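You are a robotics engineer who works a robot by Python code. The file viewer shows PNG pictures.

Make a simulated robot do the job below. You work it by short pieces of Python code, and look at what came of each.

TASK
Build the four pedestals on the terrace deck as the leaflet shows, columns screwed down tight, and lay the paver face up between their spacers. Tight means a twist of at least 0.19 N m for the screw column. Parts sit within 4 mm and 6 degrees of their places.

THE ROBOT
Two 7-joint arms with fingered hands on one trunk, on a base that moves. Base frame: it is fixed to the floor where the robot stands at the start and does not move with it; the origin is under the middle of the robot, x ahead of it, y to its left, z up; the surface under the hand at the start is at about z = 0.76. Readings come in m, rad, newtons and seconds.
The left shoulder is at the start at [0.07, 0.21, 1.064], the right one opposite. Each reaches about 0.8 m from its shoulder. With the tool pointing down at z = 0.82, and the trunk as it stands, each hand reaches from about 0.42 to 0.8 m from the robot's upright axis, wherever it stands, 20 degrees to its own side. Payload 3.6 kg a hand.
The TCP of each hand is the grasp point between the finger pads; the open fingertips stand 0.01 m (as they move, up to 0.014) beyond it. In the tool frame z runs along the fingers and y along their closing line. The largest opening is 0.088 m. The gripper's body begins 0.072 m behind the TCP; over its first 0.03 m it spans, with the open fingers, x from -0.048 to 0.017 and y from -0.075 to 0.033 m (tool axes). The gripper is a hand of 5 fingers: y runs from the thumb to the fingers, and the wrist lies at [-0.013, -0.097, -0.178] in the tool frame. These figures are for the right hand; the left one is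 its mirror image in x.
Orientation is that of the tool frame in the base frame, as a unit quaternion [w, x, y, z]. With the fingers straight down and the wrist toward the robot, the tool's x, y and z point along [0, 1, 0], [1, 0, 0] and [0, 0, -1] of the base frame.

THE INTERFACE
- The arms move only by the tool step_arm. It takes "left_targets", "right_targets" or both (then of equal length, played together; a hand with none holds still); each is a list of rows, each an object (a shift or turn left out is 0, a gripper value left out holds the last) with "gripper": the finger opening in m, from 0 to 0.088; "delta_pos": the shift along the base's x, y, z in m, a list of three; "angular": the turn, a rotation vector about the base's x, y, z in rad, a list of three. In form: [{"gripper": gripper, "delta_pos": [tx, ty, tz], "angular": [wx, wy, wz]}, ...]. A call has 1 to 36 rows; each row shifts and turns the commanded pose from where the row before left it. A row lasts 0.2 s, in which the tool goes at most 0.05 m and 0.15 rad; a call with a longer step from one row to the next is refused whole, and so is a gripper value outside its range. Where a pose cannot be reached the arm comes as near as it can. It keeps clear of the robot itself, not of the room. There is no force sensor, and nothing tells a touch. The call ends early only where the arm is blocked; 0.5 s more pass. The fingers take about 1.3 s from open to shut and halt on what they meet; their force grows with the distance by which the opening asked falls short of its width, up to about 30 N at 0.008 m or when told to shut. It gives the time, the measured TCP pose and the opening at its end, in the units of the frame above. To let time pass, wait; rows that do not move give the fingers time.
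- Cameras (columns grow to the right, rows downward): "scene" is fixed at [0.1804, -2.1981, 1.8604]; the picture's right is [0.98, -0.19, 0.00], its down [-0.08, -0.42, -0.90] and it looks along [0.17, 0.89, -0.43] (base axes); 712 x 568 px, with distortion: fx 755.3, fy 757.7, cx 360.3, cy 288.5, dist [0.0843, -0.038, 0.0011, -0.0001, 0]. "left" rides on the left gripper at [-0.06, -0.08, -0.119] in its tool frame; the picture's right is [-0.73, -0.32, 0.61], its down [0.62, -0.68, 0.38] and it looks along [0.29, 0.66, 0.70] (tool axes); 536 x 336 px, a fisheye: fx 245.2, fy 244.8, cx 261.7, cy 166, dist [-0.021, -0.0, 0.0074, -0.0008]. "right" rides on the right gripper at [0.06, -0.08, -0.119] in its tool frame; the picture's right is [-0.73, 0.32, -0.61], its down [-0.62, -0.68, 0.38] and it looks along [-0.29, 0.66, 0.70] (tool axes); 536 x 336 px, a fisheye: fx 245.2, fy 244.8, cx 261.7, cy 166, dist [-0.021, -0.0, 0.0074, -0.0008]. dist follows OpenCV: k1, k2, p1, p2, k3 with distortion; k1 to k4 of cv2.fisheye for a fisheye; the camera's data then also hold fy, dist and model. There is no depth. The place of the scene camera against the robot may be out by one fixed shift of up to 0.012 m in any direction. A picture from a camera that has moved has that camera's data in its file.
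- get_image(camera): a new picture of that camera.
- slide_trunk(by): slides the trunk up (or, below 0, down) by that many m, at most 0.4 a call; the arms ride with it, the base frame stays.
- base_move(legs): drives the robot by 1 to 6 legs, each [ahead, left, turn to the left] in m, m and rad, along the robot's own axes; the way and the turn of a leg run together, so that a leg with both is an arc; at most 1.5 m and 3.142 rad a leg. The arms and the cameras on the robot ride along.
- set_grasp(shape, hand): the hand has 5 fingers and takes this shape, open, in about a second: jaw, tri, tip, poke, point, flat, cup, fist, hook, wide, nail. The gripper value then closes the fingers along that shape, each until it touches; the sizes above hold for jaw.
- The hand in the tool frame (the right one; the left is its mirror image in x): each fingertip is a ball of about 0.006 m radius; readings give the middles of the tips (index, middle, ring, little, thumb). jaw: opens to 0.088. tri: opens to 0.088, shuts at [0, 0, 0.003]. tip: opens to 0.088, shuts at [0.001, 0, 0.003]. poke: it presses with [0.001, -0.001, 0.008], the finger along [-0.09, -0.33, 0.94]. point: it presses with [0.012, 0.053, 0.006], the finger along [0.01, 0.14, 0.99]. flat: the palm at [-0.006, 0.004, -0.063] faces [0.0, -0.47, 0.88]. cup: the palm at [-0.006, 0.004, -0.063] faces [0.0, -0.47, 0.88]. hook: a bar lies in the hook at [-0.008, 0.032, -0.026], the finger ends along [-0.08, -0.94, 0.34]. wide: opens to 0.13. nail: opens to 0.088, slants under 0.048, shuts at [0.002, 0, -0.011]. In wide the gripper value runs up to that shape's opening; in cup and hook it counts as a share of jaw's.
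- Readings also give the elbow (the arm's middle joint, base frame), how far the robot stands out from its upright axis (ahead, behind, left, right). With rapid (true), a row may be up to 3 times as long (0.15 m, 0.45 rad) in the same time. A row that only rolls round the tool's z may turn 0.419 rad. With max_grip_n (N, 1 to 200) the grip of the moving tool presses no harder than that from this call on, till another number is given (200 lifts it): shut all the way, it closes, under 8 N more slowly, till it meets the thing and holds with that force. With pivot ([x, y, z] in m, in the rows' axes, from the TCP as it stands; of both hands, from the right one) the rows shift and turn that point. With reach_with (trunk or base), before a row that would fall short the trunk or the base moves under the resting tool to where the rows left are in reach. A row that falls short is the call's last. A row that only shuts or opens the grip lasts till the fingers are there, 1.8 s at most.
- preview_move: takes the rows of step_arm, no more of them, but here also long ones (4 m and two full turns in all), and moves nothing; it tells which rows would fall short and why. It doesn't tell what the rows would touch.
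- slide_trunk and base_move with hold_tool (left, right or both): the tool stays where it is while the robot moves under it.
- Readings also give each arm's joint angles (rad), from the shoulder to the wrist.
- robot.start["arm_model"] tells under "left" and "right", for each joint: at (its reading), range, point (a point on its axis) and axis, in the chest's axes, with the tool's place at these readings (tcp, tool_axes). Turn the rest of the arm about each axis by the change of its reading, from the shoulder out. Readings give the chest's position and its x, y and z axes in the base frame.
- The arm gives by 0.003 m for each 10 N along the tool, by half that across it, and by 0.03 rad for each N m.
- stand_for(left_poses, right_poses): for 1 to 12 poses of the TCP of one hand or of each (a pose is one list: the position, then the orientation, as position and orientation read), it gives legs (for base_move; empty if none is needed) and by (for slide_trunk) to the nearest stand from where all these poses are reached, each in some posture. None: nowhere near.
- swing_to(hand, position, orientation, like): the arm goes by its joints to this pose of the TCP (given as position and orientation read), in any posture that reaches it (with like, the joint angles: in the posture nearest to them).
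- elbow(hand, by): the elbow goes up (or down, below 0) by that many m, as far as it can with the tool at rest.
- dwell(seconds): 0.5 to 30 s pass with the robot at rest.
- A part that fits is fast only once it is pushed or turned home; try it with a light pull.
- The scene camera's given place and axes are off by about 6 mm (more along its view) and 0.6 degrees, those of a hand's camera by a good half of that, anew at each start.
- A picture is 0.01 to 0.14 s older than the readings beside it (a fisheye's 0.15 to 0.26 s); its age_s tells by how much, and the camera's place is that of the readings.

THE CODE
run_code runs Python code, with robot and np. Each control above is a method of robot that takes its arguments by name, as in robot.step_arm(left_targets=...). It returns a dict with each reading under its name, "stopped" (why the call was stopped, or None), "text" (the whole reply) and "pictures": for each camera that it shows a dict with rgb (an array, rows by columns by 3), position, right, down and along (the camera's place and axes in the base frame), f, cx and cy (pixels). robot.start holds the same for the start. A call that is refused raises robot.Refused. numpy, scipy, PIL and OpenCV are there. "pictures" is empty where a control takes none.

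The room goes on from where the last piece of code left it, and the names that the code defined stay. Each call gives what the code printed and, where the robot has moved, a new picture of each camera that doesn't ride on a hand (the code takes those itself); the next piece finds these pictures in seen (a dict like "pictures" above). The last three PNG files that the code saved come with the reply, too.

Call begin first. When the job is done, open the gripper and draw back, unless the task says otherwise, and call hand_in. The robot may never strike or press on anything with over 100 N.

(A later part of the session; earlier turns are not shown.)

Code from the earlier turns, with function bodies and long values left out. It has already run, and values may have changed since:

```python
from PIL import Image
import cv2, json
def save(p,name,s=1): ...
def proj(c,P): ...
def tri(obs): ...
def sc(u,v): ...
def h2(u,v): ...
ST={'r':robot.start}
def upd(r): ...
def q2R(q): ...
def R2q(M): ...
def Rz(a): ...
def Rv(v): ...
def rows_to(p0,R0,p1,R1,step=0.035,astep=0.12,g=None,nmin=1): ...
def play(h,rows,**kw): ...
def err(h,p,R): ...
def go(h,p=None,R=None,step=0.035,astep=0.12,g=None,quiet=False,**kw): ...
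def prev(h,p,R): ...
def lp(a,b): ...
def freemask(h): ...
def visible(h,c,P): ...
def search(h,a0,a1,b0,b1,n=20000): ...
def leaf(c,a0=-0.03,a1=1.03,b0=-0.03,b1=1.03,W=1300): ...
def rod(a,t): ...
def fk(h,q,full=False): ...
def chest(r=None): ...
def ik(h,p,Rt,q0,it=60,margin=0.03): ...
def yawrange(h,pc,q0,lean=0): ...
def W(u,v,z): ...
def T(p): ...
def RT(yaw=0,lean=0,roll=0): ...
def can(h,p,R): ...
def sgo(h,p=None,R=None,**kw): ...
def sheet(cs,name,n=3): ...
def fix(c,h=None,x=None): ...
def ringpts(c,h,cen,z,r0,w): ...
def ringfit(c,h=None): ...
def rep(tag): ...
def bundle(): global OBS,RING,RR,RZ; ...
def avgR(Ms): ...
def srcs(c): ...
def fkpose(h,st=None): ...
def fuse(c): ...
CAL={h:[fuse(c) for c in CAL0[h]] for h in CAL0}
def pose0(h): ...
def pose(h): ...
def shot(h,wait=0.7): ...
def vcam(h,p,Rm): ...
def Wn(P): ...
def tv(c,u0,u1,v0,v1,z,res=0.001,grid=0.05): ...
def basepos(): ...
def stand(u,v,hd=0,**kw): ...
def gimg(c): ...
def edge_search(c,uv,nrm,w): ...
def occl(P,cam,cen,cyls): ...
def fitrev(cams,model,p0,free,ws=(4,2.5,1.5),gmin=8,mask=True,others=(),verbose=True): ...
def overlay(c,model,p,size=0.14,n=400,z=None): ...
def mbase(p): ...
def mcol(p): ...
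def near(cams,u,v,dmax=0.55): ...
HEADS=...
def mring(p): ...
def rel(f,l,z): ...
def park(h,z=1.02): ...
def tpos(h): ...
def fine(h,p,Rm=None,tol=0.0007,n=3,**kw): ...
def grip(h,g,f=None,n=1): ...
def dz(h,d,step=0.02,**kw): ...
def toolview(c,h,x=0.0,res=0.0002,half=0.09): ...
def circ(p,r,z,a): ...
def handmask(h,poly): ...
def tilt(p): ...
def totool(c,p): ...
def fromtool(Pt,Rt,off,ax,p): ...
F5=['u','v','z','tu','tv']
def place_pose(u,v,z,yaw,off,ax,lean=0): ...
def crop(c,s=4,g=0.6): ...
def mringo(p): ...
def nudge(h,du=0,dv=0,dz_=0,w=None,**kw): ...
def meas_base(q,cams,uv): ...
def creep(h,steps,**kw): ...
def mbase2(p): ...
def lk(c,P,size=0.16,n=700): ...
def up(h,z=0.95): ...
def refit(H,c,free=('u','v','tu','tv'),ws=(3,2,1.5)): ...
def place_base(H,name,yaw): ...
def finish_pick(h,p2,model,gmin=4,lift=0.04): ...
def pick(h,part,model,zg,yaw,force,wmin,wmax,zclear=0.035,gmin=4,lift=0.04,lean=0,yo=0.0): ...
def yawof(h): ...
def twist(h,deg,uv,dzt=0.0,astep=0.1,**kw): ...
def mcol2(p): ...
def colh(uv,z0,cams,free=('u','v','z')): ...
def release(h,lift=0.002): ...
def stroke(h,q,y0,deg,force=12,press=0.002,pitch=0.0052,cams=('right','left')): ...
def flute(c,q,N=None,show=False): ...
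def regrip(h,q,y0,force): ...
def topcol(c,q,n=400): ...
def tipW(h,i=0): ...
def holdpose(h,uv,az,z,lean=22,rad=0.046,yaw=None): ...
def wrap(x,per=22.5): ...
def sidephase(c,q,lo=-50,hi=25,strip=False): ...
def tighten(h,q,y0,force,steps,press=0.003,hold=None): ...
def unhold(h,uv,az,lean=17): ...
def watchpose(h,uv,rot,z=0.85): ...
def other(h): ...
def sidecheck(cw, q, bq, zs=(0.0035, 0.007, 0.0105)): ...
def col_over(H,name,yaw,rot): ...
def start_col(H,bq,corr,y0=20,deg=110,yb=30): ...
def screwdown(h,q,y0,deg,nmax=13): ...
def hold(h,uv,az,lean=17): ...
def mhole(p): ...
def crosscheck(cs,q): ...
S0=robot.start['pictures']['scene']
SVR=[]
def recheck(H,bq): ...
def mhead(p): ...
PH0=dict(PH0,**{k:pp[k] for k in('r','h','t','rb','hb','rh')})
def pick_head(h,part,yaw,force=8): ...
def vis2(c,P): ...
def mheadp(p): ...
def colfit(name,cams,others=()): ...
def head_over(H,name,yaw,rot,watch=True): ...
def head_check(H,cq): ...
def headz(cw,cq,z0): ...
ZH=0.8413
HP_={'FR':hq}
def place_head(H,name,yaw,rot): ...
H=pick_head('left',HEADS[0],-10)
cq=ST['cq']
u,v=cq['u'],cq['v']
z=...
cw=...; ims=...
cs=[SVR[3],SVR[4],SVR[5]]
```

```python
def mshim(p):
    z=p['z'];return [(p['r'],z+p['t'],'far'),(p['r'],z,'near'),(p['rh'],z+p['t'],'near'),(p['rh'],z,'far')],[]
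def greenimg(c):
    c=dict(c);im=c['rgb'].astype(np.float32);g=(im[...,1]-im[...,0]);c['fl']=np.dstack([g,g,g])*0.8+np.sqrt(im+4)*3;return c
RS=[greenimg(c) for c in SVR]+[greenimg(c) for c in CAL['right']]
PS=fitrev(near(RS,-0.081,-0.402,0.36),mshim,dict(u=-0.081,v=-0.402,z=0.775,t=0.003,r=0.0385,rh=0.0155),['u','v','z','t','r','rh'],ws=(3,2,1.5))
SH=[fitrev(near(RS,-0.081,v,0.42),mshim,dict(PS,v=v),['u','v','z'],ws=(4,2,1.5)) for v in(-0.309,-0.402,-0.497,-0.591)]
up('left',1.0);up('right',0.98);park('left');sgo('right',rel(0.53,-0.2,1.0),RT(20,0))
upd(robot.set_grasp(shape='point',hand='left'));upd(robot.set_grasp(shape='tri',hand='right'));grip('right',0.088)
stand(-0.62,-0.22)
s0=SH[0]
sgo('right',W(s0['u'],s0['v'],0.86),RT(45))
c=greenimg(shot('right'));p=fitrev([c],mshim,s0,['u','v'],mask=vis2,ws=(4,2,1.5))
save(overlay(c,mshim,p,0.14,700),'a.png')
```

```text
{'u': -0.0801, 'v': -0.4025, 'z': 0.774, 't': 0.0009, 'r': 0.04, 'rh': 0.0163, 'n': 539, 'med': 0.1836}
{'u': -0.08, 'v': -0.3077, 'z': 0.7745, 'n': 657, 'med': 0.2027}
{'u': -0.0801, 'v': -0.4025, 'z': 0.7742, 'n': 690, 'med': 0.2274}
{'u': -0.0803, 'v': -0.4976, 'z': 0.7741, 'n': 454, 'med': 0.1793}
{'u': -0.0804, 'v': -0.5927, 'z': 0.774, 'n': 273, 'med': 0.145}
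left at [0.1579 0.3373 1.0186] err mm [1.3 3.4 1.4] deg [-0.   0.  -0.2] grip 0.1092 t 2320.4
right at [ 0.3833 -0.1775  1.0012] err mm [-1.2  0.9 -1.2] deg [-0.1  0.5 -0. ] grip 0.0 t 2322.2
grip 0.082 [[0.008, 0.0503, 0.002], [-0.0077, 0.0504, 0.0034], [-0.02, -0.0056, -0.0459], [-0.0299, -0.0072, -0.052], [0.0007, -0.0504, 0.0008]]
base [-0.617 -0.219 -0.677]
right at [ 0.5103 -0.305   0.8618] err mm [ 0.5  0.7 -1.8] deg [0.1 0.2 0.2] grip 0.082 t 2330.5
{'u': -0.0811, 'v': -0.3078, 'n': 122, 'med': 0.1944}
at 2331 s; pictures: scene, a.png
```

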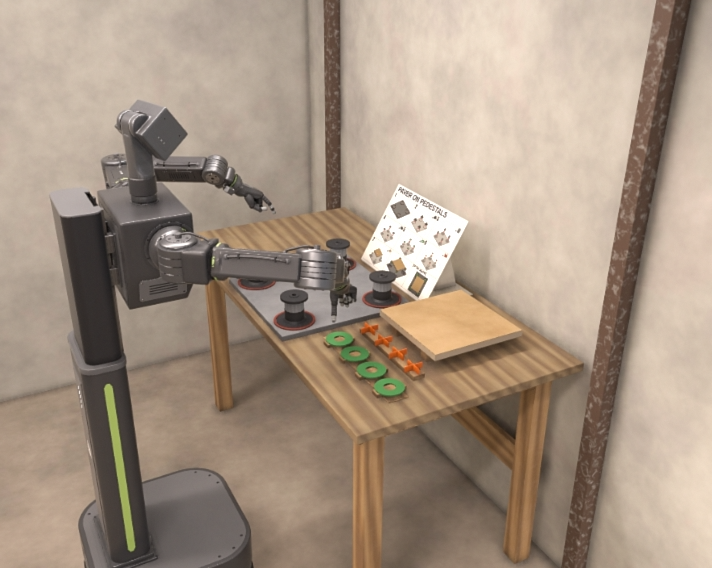

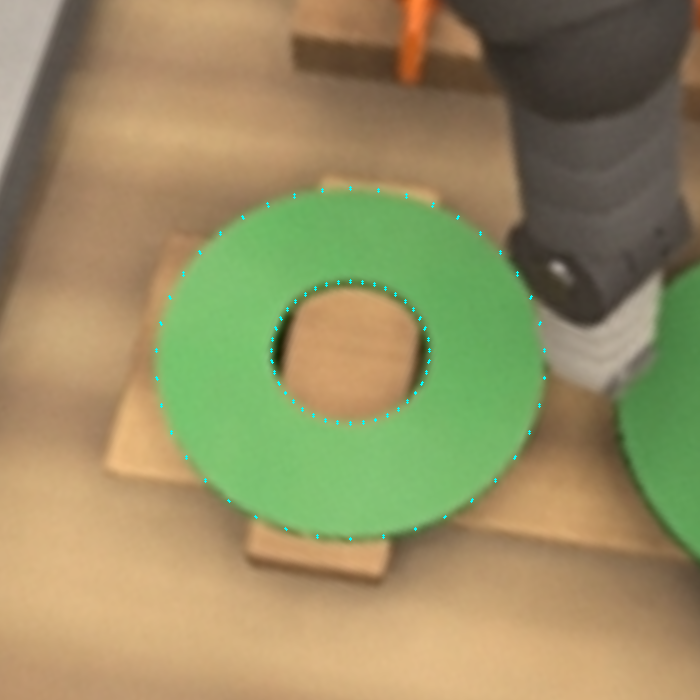

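```python
def gshot(h,w=0.7): return greenimg(shot(h,w))
def refit_s(H,c,free=('u','v','tu','tv'),ws=(3,2,1.5)): return refit(H,greenimg(c),free,ws)
def pick_shim(h,part,yaw,force=5,zg=0.776):
    Rm=RT(yaw)
    if not sgo(h,W(part['u'],part['v'],0.86),Rm): return None
    c=gshot(h);p=fitrev([c],mshim,part,['u','v'],mask=vis2,ws=(4,2,1.5))
    if np.hypot(p['u']-part['u'],p['v']-part['v'])>0.004 or p['med']>0.5: print('part not where expected');save(overlay(c,mshim,p,n=700),'a.png');return None
    p['u']=(p['u']+part['u'])/2;p['v']=(p['v']+part['v'])/2
    if not can(h,W(p['u'],p['v'],zg),Rm)[0]: print('grasp out of reach');return None
    P=W(p['u'],p['v'],zg+0.014);go(h,P+[0,0,0.02],Rm,step=0.012,quiet=True);go(h,P,Rm,step=0.005,quiet=True);fine(h,P,Rm,tol=0.0008,n=3)
    P=W(p['u'],p['v'],zg);dz(h,zg-tpos(h)[2],0.003);fine(h,P,Rm,tol=0.0008,n=3)
    c=gshot(h);p2=fitrev([c],mshim,p,['u','v'],mask=vis2,ws=(4,2.5,1.5));ST['p2']=p2
    if np.hypot(p2['u']-p['u'],p2['v']-p['v'])>0.003: print('part moved?');save(overlay(c,mshim,p2,n=700),'a.png');return None
    grip(h,0.06,force);w=ST['r'][h+'_grip_width']
    c=gshot(h,0.5);p3=fitrev([c],mshim,dict(p2,tu=0,tv=0),['u','v','tu','tv'],mask=vis2,ws=(5,3,2,1.5));o0,a0=totool(c,p3);print('tilt',tilt(p3))
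    if not 0.068<w<0.083 or np.abs(tilt(p3)).max()>5: print('bad grip');save(overlay(c,mshim,p3,n=700),'a.png');return None
    dz(h,0.012,0.003);dz(h,0.02,0.006);c=gshot(h)
    q=fitrev([c],mshim,fromtool(c['P'],c['Rm'],o0,a0,p3),['u','v','tu','tv'],mask=vis2,ws=(4,2.5,1.5));o,a=totool(c,q)
    print('in hand',o0,o,a,'tilt',tilt(q),'w',ST['r'][h+'_grip_width'])
    return dict(h=h,model=mshim,q=q,off=o,ax=a,c=c,gmin=8)
H=pick_shim('right',SH[0],45)
if H: save(overlay(H['c'],mshim,H['q'],0.14,700),'a.png');save(H['c'],'b.png',2)
```

```text
right at [ 0.5112 -0.3037  0.8602] err mm [-0.5 -0.6 -0.2] deg [ 0.  -0.3 -0.4] grip 0.082 t 2332.0
{'u': -0.0797, 'v': -0.3071, 'n': 121, 'med': 0.1619}
fine right [-0.0806 -0.3084  0.7895] [0.4 1.2 0.5] [-0.18  0.04  0.16]
fine right [-0.0785 -0.3069  0.775 ] [-1.1 -0.9  1. ] [-0.01 -0.15  0.22]
{'u': -0.0804, 'v': -0.3077, 'n': 87, 'med': 0.1925}
grip 0.0708 [[0.0074, 0.0442, 0.0026], [-0.0073, 0.0445, 0.003], [-0.0214, -0.0058, -0.0517], [-0.03, -0.006, -0.0562], [0.0002, -0.0416, 0.0021]]
{'u': -0.0772, 'v': -0.305, 'tu': -0.0026, 'tv': 0.0004, 'n': 90, 'med': 0.1237}
tilt [-1.46  0.22]
{'u': -0.0794, 'v': -0.3059, 'tu': -0.0024, 'tv': 0.004, 'n': 91, 'med': 0.2288}
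in hand [0.0001 0.002  0.0005] [0.0005 0.0015 0.0005] [ 0.0474  0.011  -0.9988] tilt [-1.4   2.29] w 0.0707
at 2350 s; pictures: scene, a.png, b.png
```

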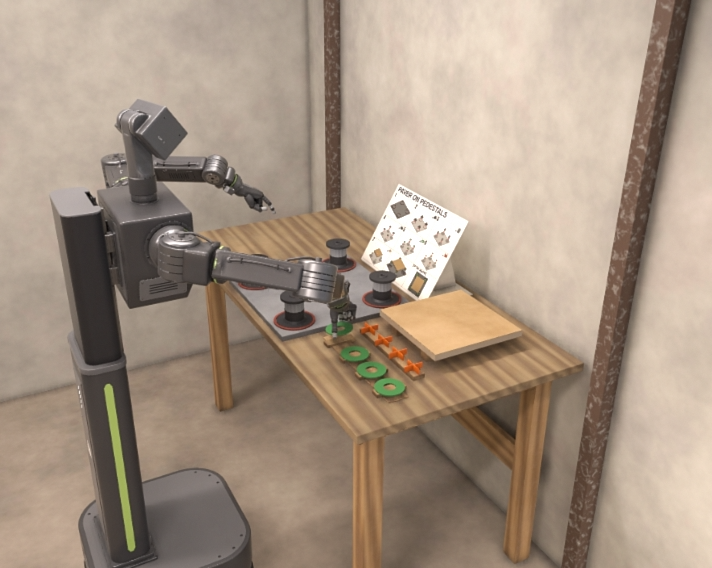

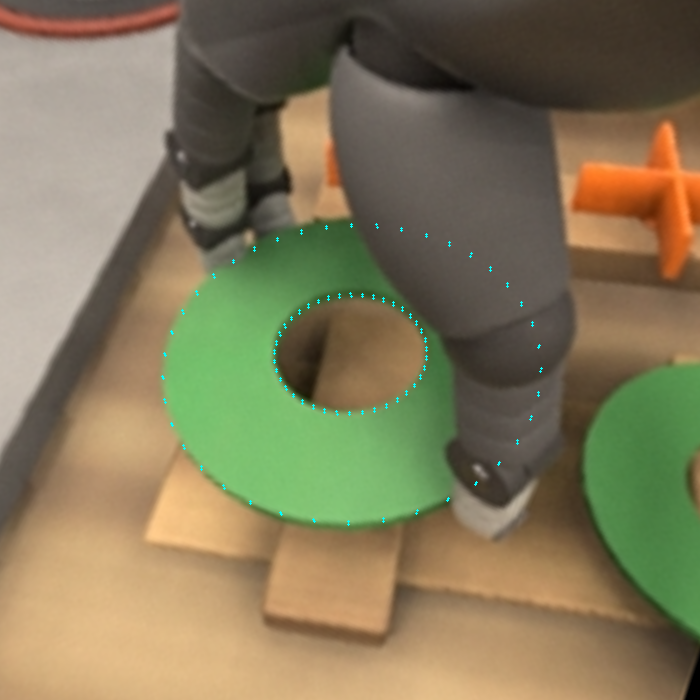

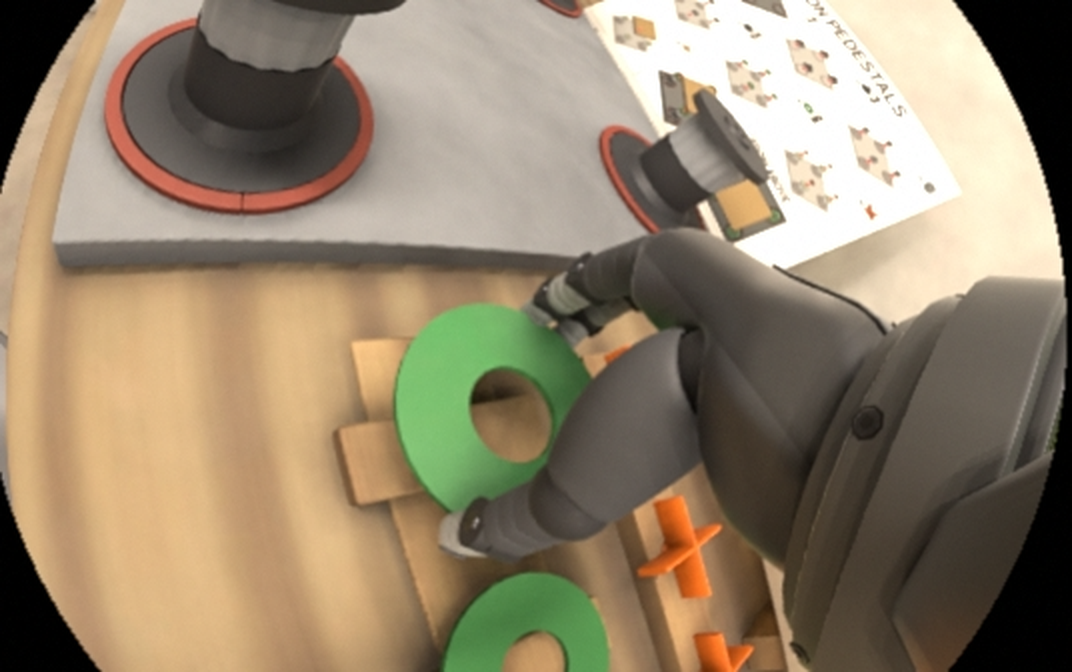

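```python
m=np.zeros((336,536),np.uint8);cv2.circle(m,(262,166),265,1,-1)
cv2.fillPoly(m,[np.array([(216,258),(230,249),(256,237),(271,217),(290,187),(289,180),(275,174),(260,161),(260,148),(290,124),(340,110),(400,133),(536,133),(536,336),(390,336),(345,247),(290,274),(250,288),(218,284)],np.int32)],0);m[:4]=0;m[-4:]=0
HM2=m
def vis3(c,P):
    h=c['hand'];st=c['state']
    if not(h=='right' and st['right_shape']=='tri' and 0.06<st['right_grip_width']<0.078): return vis2(c,P)
    uv=np.round(proj(c,P)).astype(int);ok=(uv[...,0]>=0)&(uv[...,0]<536)&(uv[...,1]>=0)&(uv[...,1]<336)
    out=np.zeros(ok.shape,bool);out[ok]=HM2[uv[ok][:,1],uv[ok][:,0]]>0;return out
def mshim(p):
    z=p['z'];return [(p['r'],z+0.001,'far'),(p['r'],z-0.0002,'near'),(p['rh'],z+0.001,'near'),(p['rh'],z,'far')],[]
def sfit(H,cams,free=F5,ws=(4,2.5,1.5)):
    c=cams[0];q=fitrev([greenimg(x) for x in cams],mshim,fromtool(c['P'],c['Rm'],H['off'],H['ax'],H['q']),list(free),mask=vis3,gmin=10,ws=ws);o,a=totool(c,q);print('  shim',o,a,tilt(q));return q,o,a
def hfit(name,cams):
    p=HP_[name];return fitrev(cams,mhead,dict(PH0,u=p['u'],v=p['v'],z=ZH),['u','v'],mask=vis3,gmin=3,ws=(2.5,1.5))
sfit(H,[H['c']]);sfit(H,[H['c']],('u','v','tu','tv'))
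up('right',0.96)
stand(-0.69,-0.03)
def shim_over(H,name,yaw,rot):
    h=H['h'];o=other(h);u,v=HP_[name]['u'],HP_[name]['v']
    P,Rm=place_pose(u,v,0.93,yaw,H['off'],H['ax'])
    if not sgo(h,P,Rm,step=0.025):return
    for z in(0.98,0.89):
        P,Rm=watchpose(o,(u,v),rot,z)
        if not sgo(o,P,Rm,step=0.02):return
    cw=shot(o);c=shot(h,0);hq=hfit(name,[c,cw]);hq['u']=(hq['u']+u)/2;hq['v']=(hq['v']+v)/2;u,v=hq['u'],hq['v']
    P,Rm=place_pose(u,v,0.885,yaw,H['off'],H['ax']);sgo(h,P,Rm,step=0.008)
    cw=shot(o);c=shot(h,0);q,o_,a=sfit(H,[c,cw]);H['off'],H['ax']=o_,a
    ims=[overlay(cw,mshim,q,0.13,520),overlay(c,mshim,q,0.13,520)]
    P,Rm=place_pose(u,v,0.874,yaw,H['off'],H['ax']);go(h,P,Rm,step=0.004,astep=0.03);fine(h,P,Rm)
    cw=shot(o);c=shot(h,0);q,o_,a=sfit(H,[c,cw]);print('off mm',np.round([(q['u']-u)*1e3,(q['v']-v)*1e3],1))
    ims+=[overlay(cw,mshim,q,0.13,520),overlay(c,mshim,q,0.13,520),lk(cw,(u,v,0.865),0.11,520),lk(c,(u,v,0.865),0.06,520)]
    sheet(ims,'b.png',3);return q,hq
q,hq=shim_over(H,'NR',15,0)
```

```text
{'u': -0.0794, 'v': -0.306, 'z': 0.807, 'tu': -0.0031, 'tv': 0.0039, 'n': 75, 'med': 0.1905}
  shim [0.0004 0.0015 0.0004] [ 0.0514  0.0057 -0.9987] [-1.78  2.23]
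{'u': -0.0794, 'v': -0.306, 'tu': -0.0031, 'tv': 0.0039, 'n': 74, 'med': 0.2166}
  shim [0.0004 0.0015 0.0005] [ 0.0511  0.0058 -0.9987] [-1.76  2.23]
base [-0.69  -0.036 -0.677]
right at [ 0.3961 -0.181   0.9314] err mm [-1.2  1.8 -0.9] deg [-0.2  0.1  0. ] grip 0.0726 t 2355.3
left at [0.4247 0.0073 0.9788] err mm [-0.8  2.7  1.2] deg [-0.1 -0.1  0. ] grip 0.0001 t 2359.6
left at [0.4245 0.0119 0.8902] err mm [-0.6 -1.9 -0.2] deg [-0. -0. -0.] grip 0.0001 t 2361.4
{'u': -0.1507, 'v': -0.1532, 'n': 235, 'med': 0.215}
right at [ 0.3945 -0.1782  0.8836] err mm [ 0.9 -1.1  1.8] deg [ 0.  -0.   0.3] grip 0.0727 t 2363.8
{'u': -0.1515, 'v': -0.1522, 'z': 0.8818, 'tu': -0.0047, 'tv': 0.013, 'n': 177, 'med': 0.3034}
  shim [0.0001 0.0022 0.002 ] [ 0.1837 -0.0023 -0.983 ] [-2.71  7.44]
right at [ 0.3955 -0.1783  0.8772] err mm [-0.6 -1.2 -1.3] deg [ 0.1 -0.1  0. ] grip 0.0737 t 2366.5
fine right [-0.1527 -0.1541  0.8762] [-0.5 -0.  -0.2] [ 0.05 -0.16 -0.01]
{'u': -0.1511, 'v': -0.1537, 'z': 0.8749, 'tu': -0.0003, 'tv': 0.001, 'n': 176, 'med': 0.2122}
  shim [-0.0001  0.0018  0.0006] [ 0.1945 -0.005  -0.9809] [-0.17  0.58]
off mm [ 0.2 -0.8]
at 2370 s; pictures: scene, b.png
```

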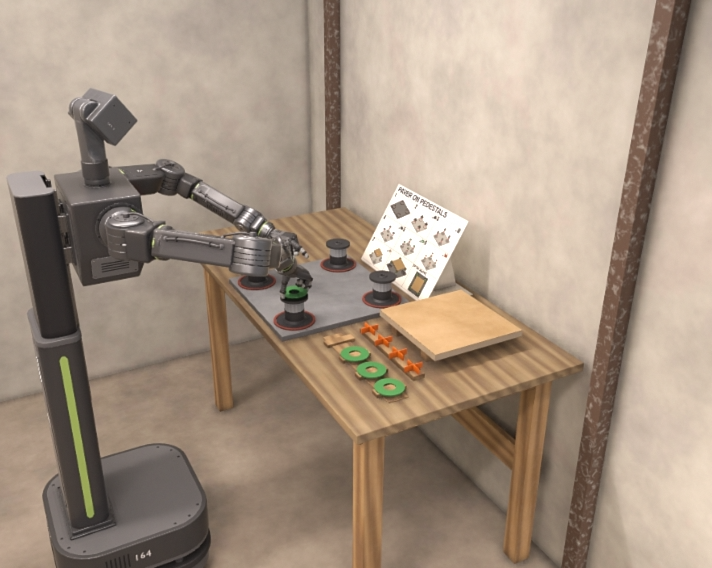

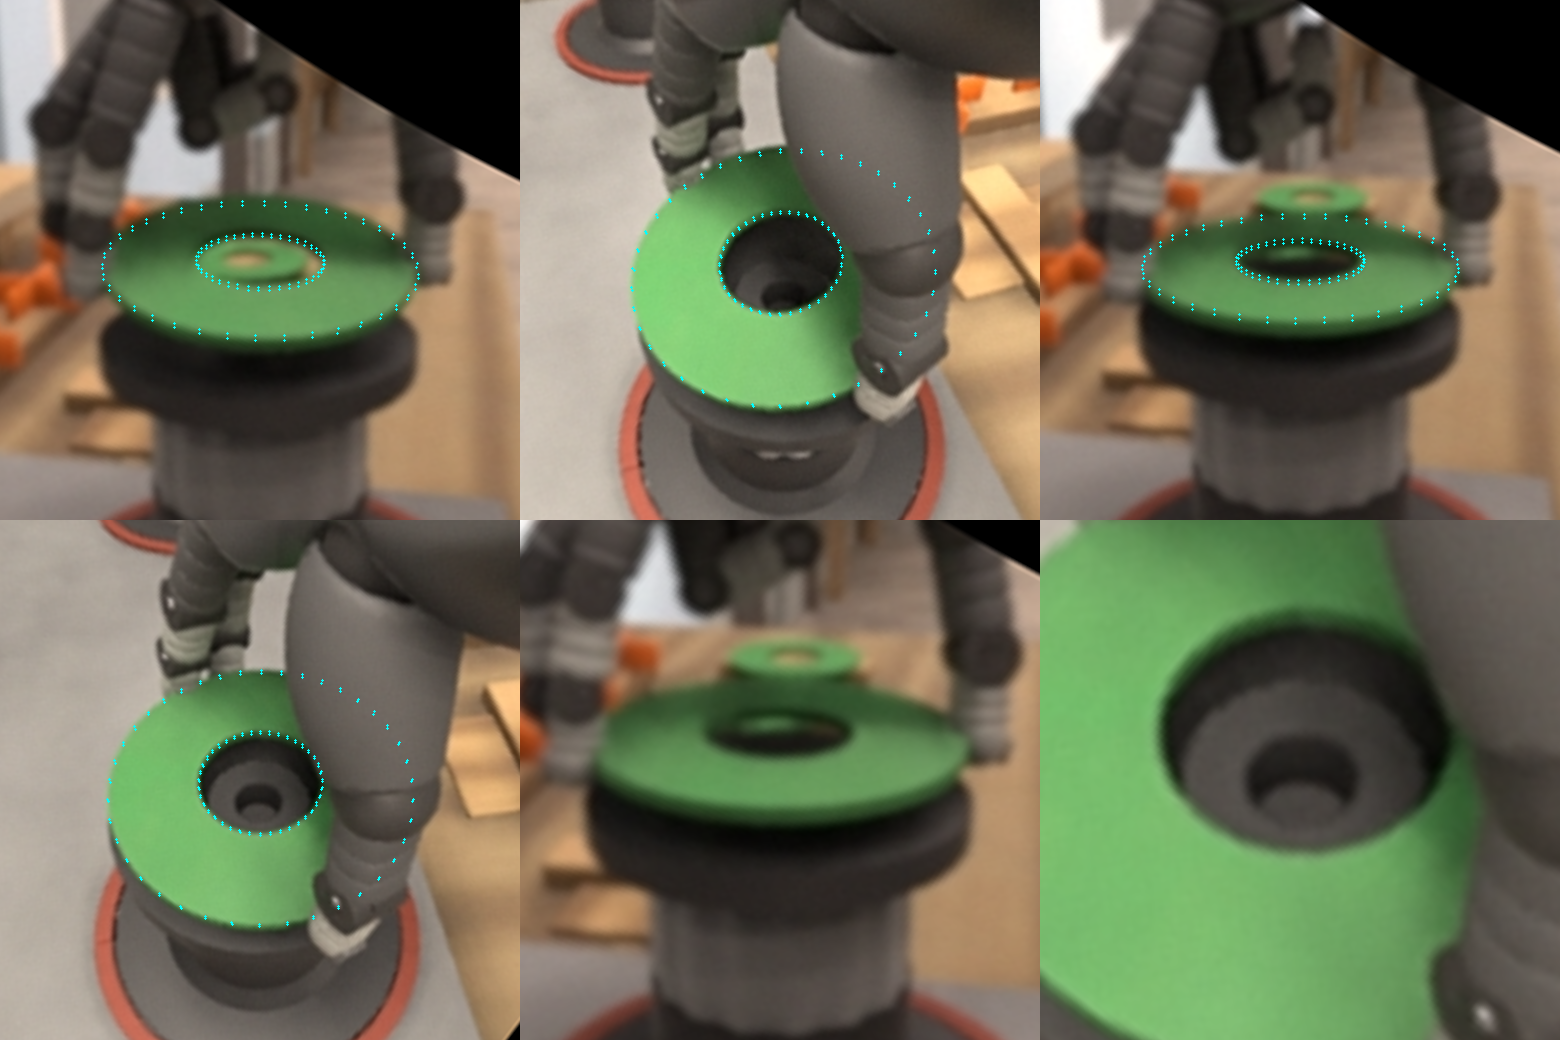

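```python
SP={}
def shim_drop(H,name,q,hq):
    h=H['h'];o=other(h);u,v=hq['u'],hq['v']
    rem=q['z']-0.8665
    nudge(h,-0.8*(q['u']-u),-0.8*(q['v']-v),-rem/2);creep(h,[-rem/2])
    cw=shot(o,0.5);c=shot(h,0);q,o_,a=sfit(H,[c,cw]);d=np.array([q['u']-u,q['v']-v]);print('off mm',d*1e3)
    ims=[lk(cw,(u,v,0.865),0.11,520),lk(c,(u,v,0.865),0.06,520)]
    if np.linalg.norm(d)>0.0025: sheet(ims,'b.png',3);return
    if np.linalg.norm(d)>0.0008: nudge(h,-0.7*d[0],-0.7*d[1],0)
    grip(h,0.088);cw=shot(o,0.5);ims.append(lk(cw,(u,v,0.865),0.11,520))
    dz(h,0.012,0.004);dz(h,0.04,0.012)
    cw=shot(o);c=shot(h,0)
    q=fitrev([greenimg(c),greenimg(cw)],mshim,dict(PS,u=u,v=v,z=0.864,tu=0,tv=0),F5,mask=vis3,gmin=10,ws=(4,2.5,1.5));print(tilt(q));SP[name]=q
    ims+=[lk(cw,(u,v,0.865),0.11,520),lk(c,(u,v,0.865),0.11,520),overlay(cw,mshim,q,0.11,520)];sheet(ims,'b.png',3);return True
shim_drop(H,'NR',q,hq)
```

```text
dz -0.004217223740605569 [-0.1538 -0.1536  0.8694] 0.0732 [0.0047, 0.003, -0.0537, -0.058, 0.0033]
{'u': -0.1516, 'v': -0.1532, 'z': 0.8683, 'tu': -0.0027, 'tv': 0.004, 'n': 183, 'med': 0.1977}
  shim [-0.0001  0.0022  0.0007] [ 0.2271 -0.0106 -0.9738] [-1.56  2.28]
off mm [-0.3784 -0.2946]
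grip 0.0797 [[0.0064, 0.0488, 0.0018], [-0.0078, 0.0504, 0.003], [-0.021, -0.0057, -0.0477], [-0.0302, -0.0075, -0.0517], [-0.0011, -0.0506, 0.0019]]
{'u': -0.1524, 'v': -0.1536, 'z': 0.8644, 'tu': 0.0003, 'tv': -0.0006, 'n': 222, 'med': 0.2222}
[ 0.15 -0.35]
at 2382 s; pictures: scene, b.png
```

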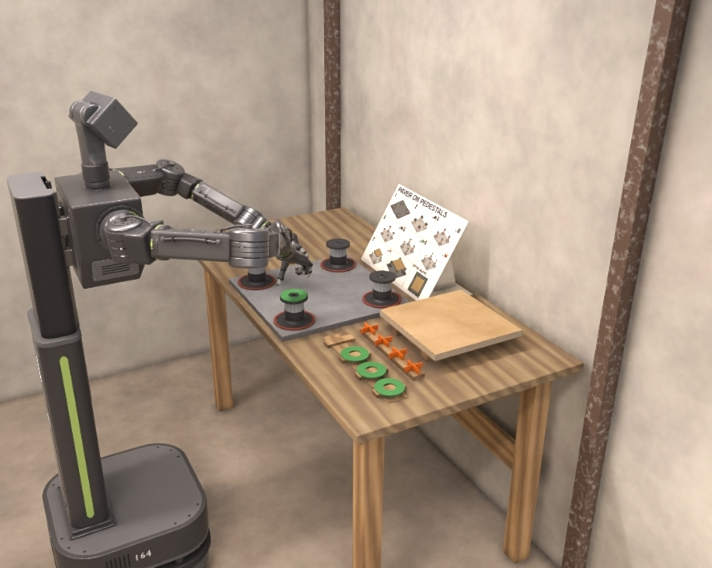

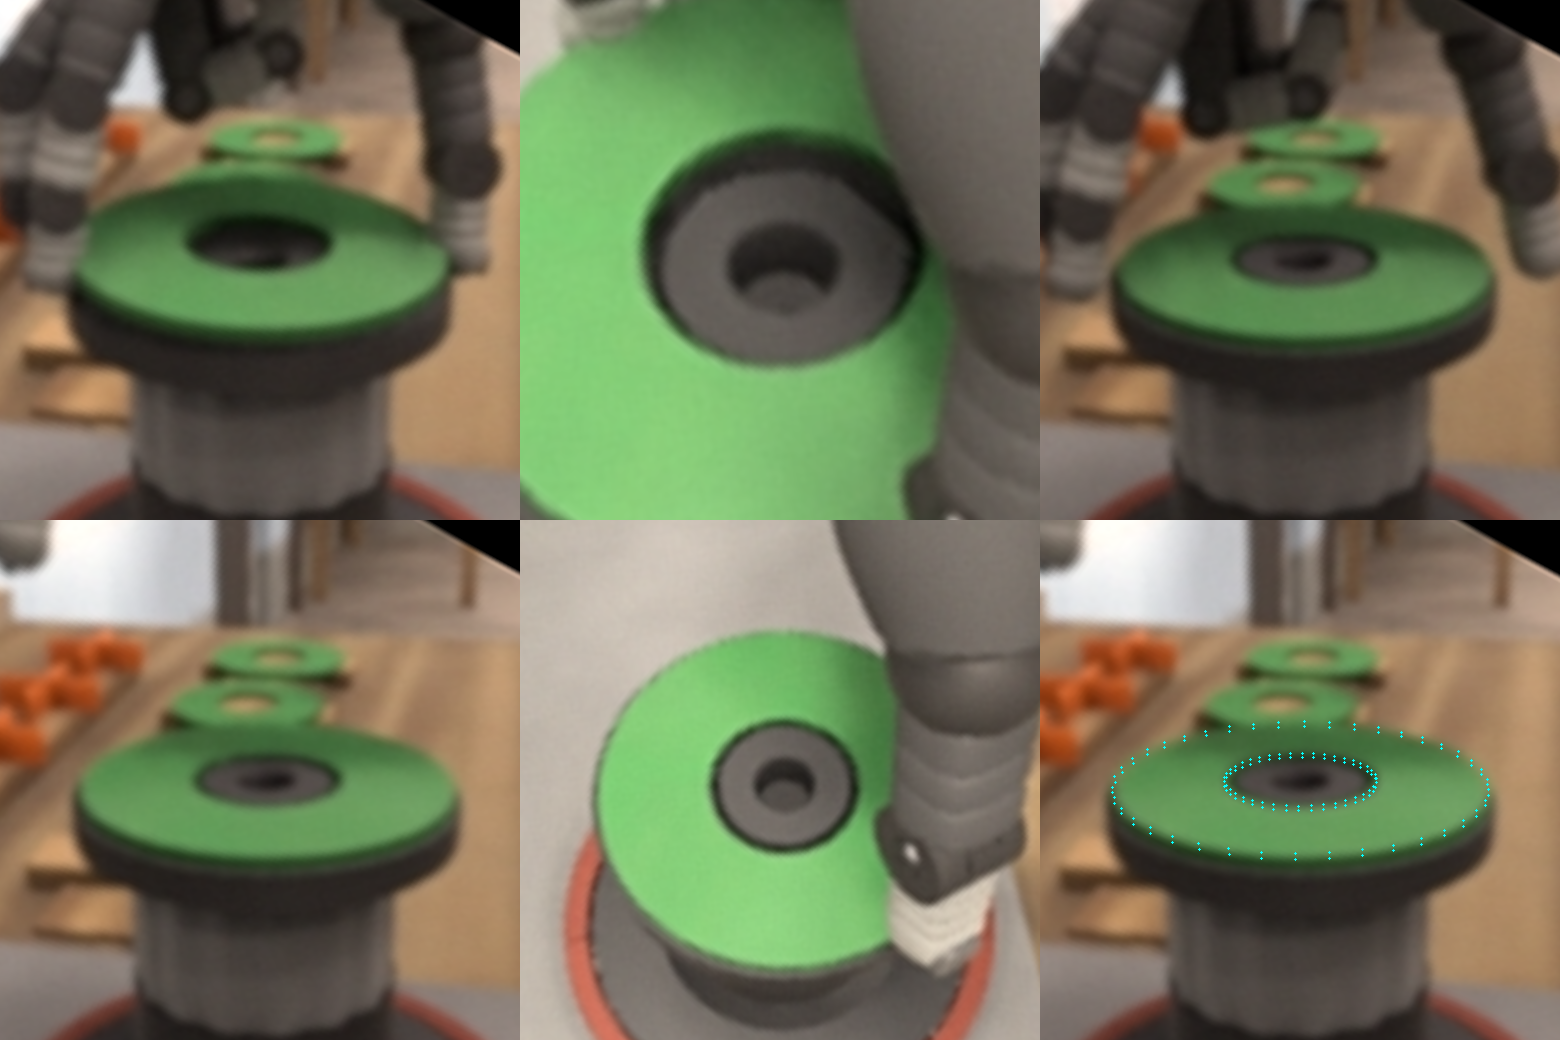

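```python
def do_shim(i,name,st1,st2,yaw,rot):
    up('right',0.98);up('left',0.99);park('left');sgo('right',rel(0.53,-0.2,0.98),RT(30,0))
    stand(*st1)
    H=pick_shim('right',SH[i],45,force=4)
    if not H:return
    ST['H']=H;up('right',0.97);sgo('right',rel(0.53,-0.15,0.97),RT(yaw),step=0.025)
    for s_ in st2: stand(*s_)
    c=shot('right',0.5);q,o,a=sfit(H,[c],('u','v','tu','tv'),ws=(8,5,3,1.5))
    if q['med']>0.5 or q['n']<40: print('check');save(c,'a.png',2);return
    H['off'],H['ax']=o,a
    r=shim_over(H,name,yaw,rot)
    if r is None:return
    Image.open('b.png').save('a.png');ST['qh']=r;q,hq=r
    if q['med']<0.4 and np.abs(tilt(q)).max()<4 and np.hypot(q['u']-hq['u'],q['v']-hq['v'])<0.003: return shim_drop(H,name,q,hq)
print(do_shim(1,'FR',(-0.63,-0.27),[(-0.63,-0.03),(-0.40,-0.03)],15,-38))
```

```text
left at [0.1953 0.2516 1.0193] err mm [-1.3  1.   0.7] deg [0.  0.3 0.1] grip 0.0001 t 2388.8
right at [ 0.4148 -0.2671  0.9792] err mm [-2.1  0.7  0.8] deg [-0.3  0.3 -0.3] grip 0.0798 t 2390.1
base [-0.633 -0.267 -0.563]
right at [ 0.5395 -0.3917  0.8588] err mm [-0.5 -3.2  1.2] deg [ 0.2 -0.2 -0. ] grip 0.0798 t 2394.4
{'u': -0.0803, 'v': -0.4016, 'n': 117, 'med': 0.1572}
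fine right [-0.0801 -0.4011  0.7892] [ 0.1 -0.9  0.8] [-0.02 -0.02  0.05]
fine right [-0.0799 -0.4015  0.7764] [-0.1 -0.6 -0.4] [0.04 0.02 0.08]
{'u': -0.0792, 'v': -0.4018, 'n': 88, 'med': 0.1846}
grip 0.0716 [[0.0068, 0.0428, 0.0036], [-0.0075, 0.0433, 0.0038], [-0.0205, -0.0048, -0.0517], [-0.0316, -0.0062, -0.0569], [-0.0001, -0.0425, 0.0015]]
{'u': -0.0787, 'v': -0.4016, 'tu': 0.0002, 'tv': -0.0006, 'n': 93, 'med': 0.1615}
tilt [ 0.09 -0.36]
{'u': -0.0793, 'v': -0.4021, 'tu': 0.0065, 'tv': -0.0046, 'n': 94, 'med': 0.2777}
in hand [-0.0007  0.001   0.0023] [-0.0003  0.0005  0.0023] [-0.0787  0.0138 -0.9968] tilt [ 3.75 -2.62] w 0.0716
right at [ 0.5237 -0.4212  0.9699] err mm [-1.8 -0.2  0.1] deg [-0.1 -0.2 -0.1] grip 0.0713 t 2414.1
base [-0.628 -0.034 -0.333]
base [-0.4   -0.032 -0.047]
{'u': 0.1289, 'v': -0.184, 'tu': 0.0012, 'tv': -0.0041, 'n': 77, 'med': 0.3662}
  shim [0.0003 0.0008 0.0023] [-0.0398 -0.0016 -0.9992] [ 0.68 -2.36]
right at [ 0.6852 -0.0898  0.9327] err mm [ 0.2  1.2 -0.3] deg [-0.1 -0.  -0.1] grip 0.071 t 2420.2
left at [0.5931 0.0778 0.9815] err mm [-0.8 -0.4 -1.5] deg [-0.1  0.  -0.4] grip 0.0001 t 2424.1
left at [0.5921 0.0777 0.8881] err mm [ 0.1 -0.4  1.9] deg [-0.  -0.1  0.1] grip 0.0001 t 2425.7
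{'u': 0.1514, 'v': -0.1532, 'n': 280, 'med': 0.2526}
right at [ 0.6858 -0.0899  0.8873] err mm [-0.7  1.4  0.1] deg [ 0.1 -0.1  0.2] grip 0.0709 t 2428.1
{'u': 0.1526, 'v': -0.155, 'z': 0.8856, 'tu': -0.002, 'tv': 0.0016, 'n': 165, 'med': 0.3697}
  shim [-0.0006  0.0013  0.0024] [-0.0188 -0.0182 -0.9997] [-1.12  0.94]
right at [ 0.6857 -0.0873  0.8765] err mm [-1.5 -0.8 -0.1] deg [-0.1  0.2 -0.2] grip 0.071 t 2429.9
fine right [ 0.1498 -0.1532  0.8761] [0.4 0.2 0.3] [-0.02  0.07 -0.12]
{'u': 0.1506, 'v': -0.1534, 'z': 0.8738, 'tu': 0.0032, 'tv': -0.0015, 'n': 173, 'med': 0.2678}
  shim [-0.0004  0.0007  0.002 ] [-0.0426  0.0098 -0.999 ] [ 1.82 -0.87]
off mm [-1. -0.]
 dz -0.003664671013128451 [ 0.1507 -0.1523  0.8704] 0.071 [0.0036, 0.0032, -0.0517, -0.0569, 0.0022]
{'u': 0.1517, 'v': -0.1529, 'z': 0.868, 'tu': 0.0033, 'tv': -0.0021, 'n': 169, 'med': 0.2165}
  shim [-0.0004  0.0009  0.0021] [-0.0492  0.0105 -0.9987] [ 1.91 -1.2 ]
off mm [0.1045 0.5277]
grip 0.0801 [[0.0086, 0.049, 0.0013], [-0.0073, 0.0502, 0.0025], [-0.0213, -0.0063, -0.0466], [-0.0298, -0.0068, -0.0524], [-0.0003, -0.0515, 0.0012]]
{'u': 0.1523, 'v': -0.1528, 'z': 0.8635, 'tu': -0.0, 'tv': -0.0006, 'n': 230, 'med': 0.235}
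[-0.01 -0.35]
True
at 2446 s; pictures: scene, a.png, b.png
```

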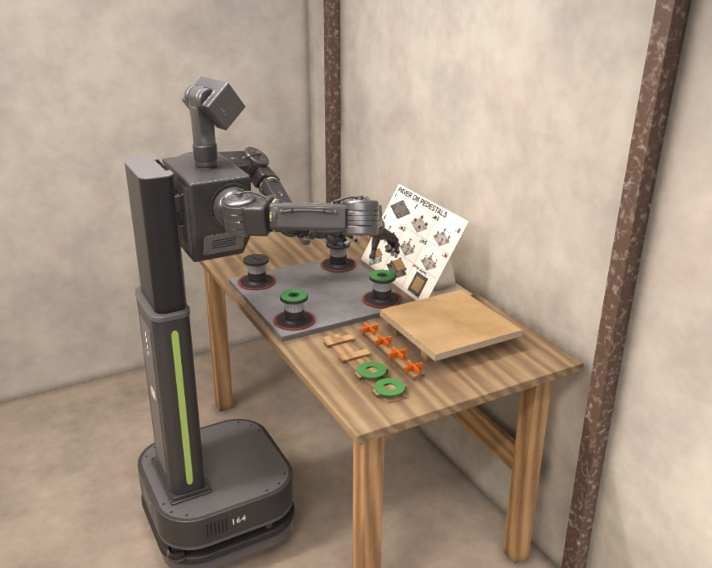

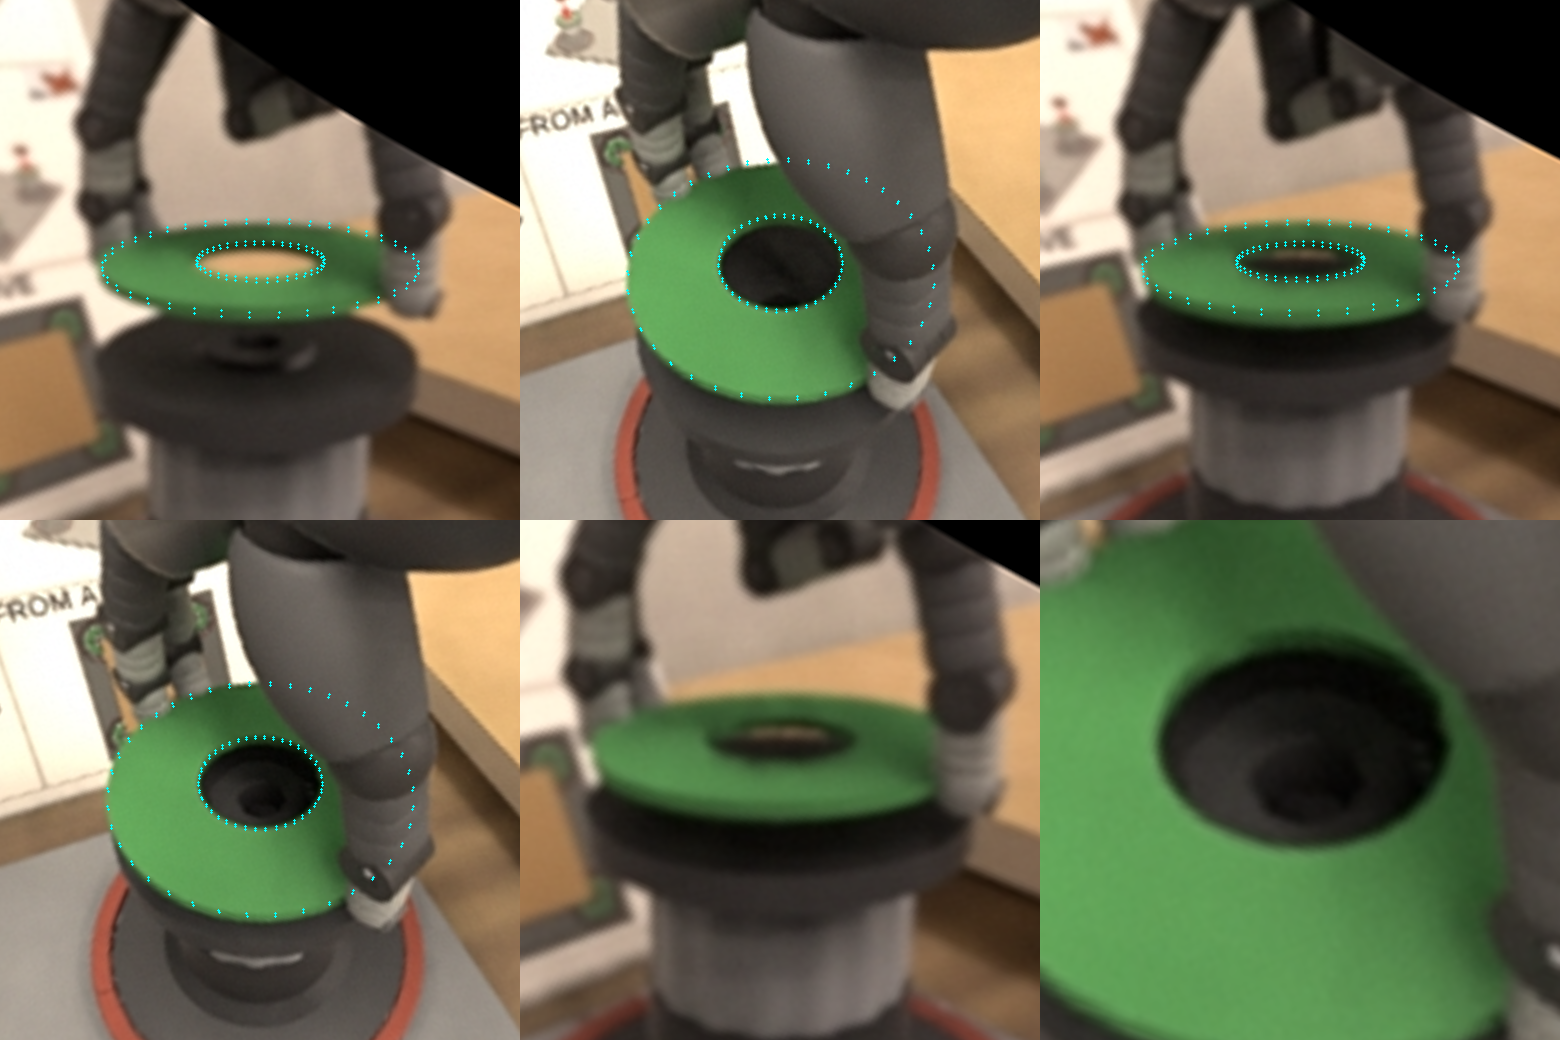

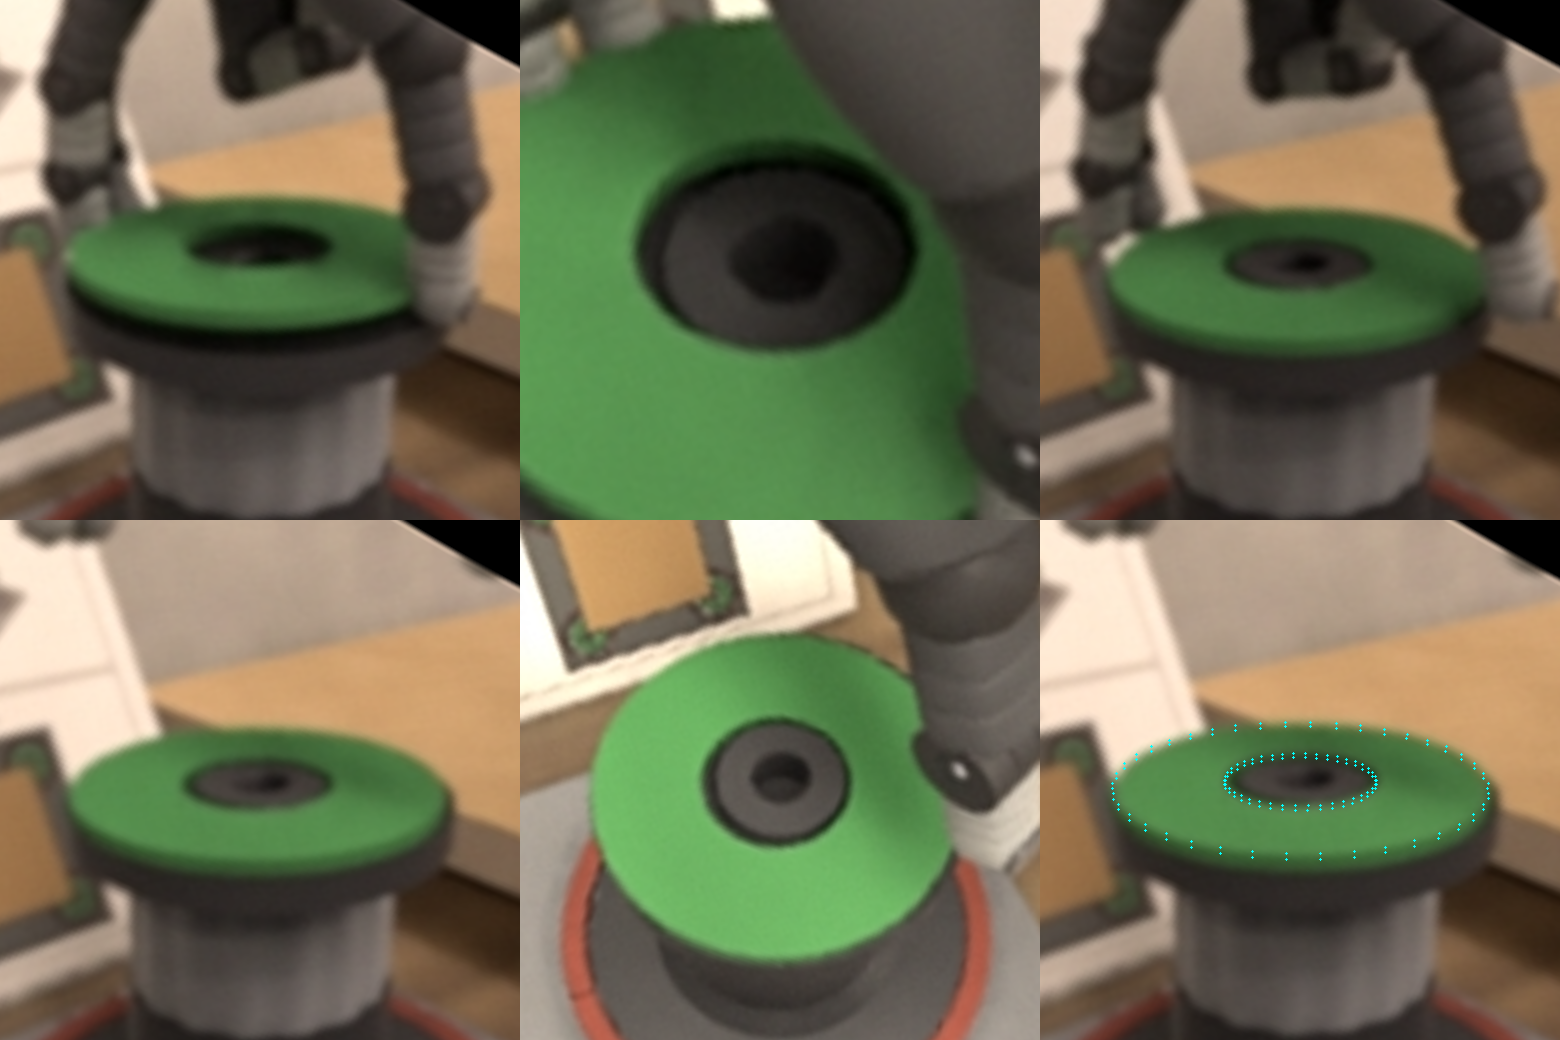

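```python
print(do_shim(2,'FL',(-0.63,-0.36),[(-0.55,0.27),(-0.40,0.27)],15,-20))
```

```text
left at [0.4644 0.3458 1.0173] err mm [-0.1  1.1  2.7] deg [ 0.4  0.2 -0. ] grip 0.0001 t 2453.5
right at [ 0.6874 -0.1704  0.9758] err mm [1.3 0.8 4.2] deg [-0.1  0.1  0.1] grip 0.0801 t 2454.7
base [-0.623 -0.362 -0.047]
right at [ 0.5674 -0.4881  0.8612] err mm [-0.2  2.4 -1.2] deg [ 0.2 -0.1  0.1] grip 0.0801 t 2459.0
{'u': -0.0792, 'v': -0.4974, 'n': 122, 'med': 0.1371}
fine right [-0.0788 -0.4967  0.7897] [-0.7 -1.1  0.3] [ 0.5  -0.11 -0.34]
fine right [-0.0793 -0.4977  0.7763] [-0.5  0.  -0.3] [ 0.22  0.43 -0.18]
{'u': -0.0801, 'v': -0.4979, 'n': 92, 'med': 0.1509}
grip 0.0721 [[0.0074, 0.0431, 0.0025], [-0.0078, 0.0441, 0.0029], [-0.0217, -0.005, -0.0515], [-0.0302, -0.0062, -0.0556], [0.0001, -0.0421, 0.0022]]
{'u': -0.0783, 'v': -0.4969, 'tu': -0.0004, 'tv': -0.0006, 'n': 92, 'med': 0.1695}
tilt [-0.2  -0.36]
{'u': -0.0796, 'v': -0.4953, 'tu': 0.0044, 'tv': -0.0015, 'n': 93, 'med': 0.2941}
in hand [-0.0003  0.0012  0.0018] [0.0003 0.0005 0.0018] [-0.0493  0.0205 -0.9986] tilt [ 2.54 -0.84] w 0.0723
right at [ 0.56   -0.5042  0.9719] err mm [-0.7  0.5 -1.9] deg [-0.2 -0.2  0.3] grip 0.0723 t 2482.6
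base [-0.549  0.275  0.354]
base [-0.408  0.271  0.354]
{'u': 0.1245, 'v': 0.1234, 'tu': 0.0001, 'tv': 0.0048, 'n': 71, 'med': 0.3231}
  shim [-0.0004  0.0004  0.0018] [ 0.0499  0.0138 -0.9987] [0.04 2.76]
right at [0.5934 0.2038 0.9304] err mm [-0.4 -1.4  1.4] deg [ 0.1 -0.2 -0.2] grip 0.0724 t 2490.3
left at [0.5563 0.3879 0.9828] err mm [-0.7  0.7 -2.8] deg [0.1 0.  0.2] grip 0.0001 t 2494.3
left at [0.557  0.3885 0.8896] err mm [-1.4  0.2  0.4] deg [0.1 0.  0.1] grip 0.0001 t 2495.9
{'u': 0.1526, 'v': 0.1527, 'n': 242, 'med': 0.296}
right at [0.5922 0.201  0.8867] err mm [1.5 2.4 0.1] deg [-0.  -0.1 -0.2] grip 0.0724 t 2498.4
{'u': 0.1504, 'v': 0.1503, 'z': 0.8849, 'tu': -0.0024, 'tv': -0.0017, 'n': 162, 'med': 0.4342}
  shim [-0.0007  0.0011  0.0021] [ 0.0406 -0.015  -0.9991] [-1.38 -0.97]
right at [0.5919 0.2044 0.8768] err mm [ 1.1 -1.  -0.7] deg [0.1 0.2 0.4] grip 0.0733 t 2500.3
fine right [0.15   0.1523 0.876 ] [0.4 0.  0.2] [ 0.07  0.14 -0.02]
{'u': 0.1512, 'v': 0.1521, 'z': 0.8727, 'tu': -0.0, 'tv': -0.0035, 'n': 162, 'med': 0.3069}
  shim [-0.0006  0.0017  0.003 ] [ 0.0039 -0.0231 -0.9997] [-0.02 -2.  ]
off mm [-0.4  0.2]
 dz -0.003095224431784338 [0.1507 0.1521 0.8695] 0.0734 [0.0032, 0.0042, -0.0524, -0.0567, 0.0023]
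{'u': 0.1523, 'v': 0.152, 'z': 0.8667, 'tu': 0.0021, 'tv': -0.0017, 'n': 169, 'med': 0.365}
  shim [-0.0007  0.0018  0.0031] [ 0.0233 -0.0056 -0.9997] [ 1.19 -0.95]
off mm [0.6526 0.158 ]
grip 0.0804 [[0.009, 0.0484, 0.0017], [-0.0082, 0.0488, 0.0036], [-0.0213, -0.006, -0.047], [-0.0303, -0.0066, -0.052], [-0.0002, -0.0499, 0.0003]]
{'u': 0.1521, 'v': 0.1533, 'z': 0.8647, 'tu': -0.0013, 'tv': 0.0041, 'n': 230, 'med': 0.2681}
[-0.72  2.34]
True
at 2513 s; pictures: scene, a.png, b.png
```

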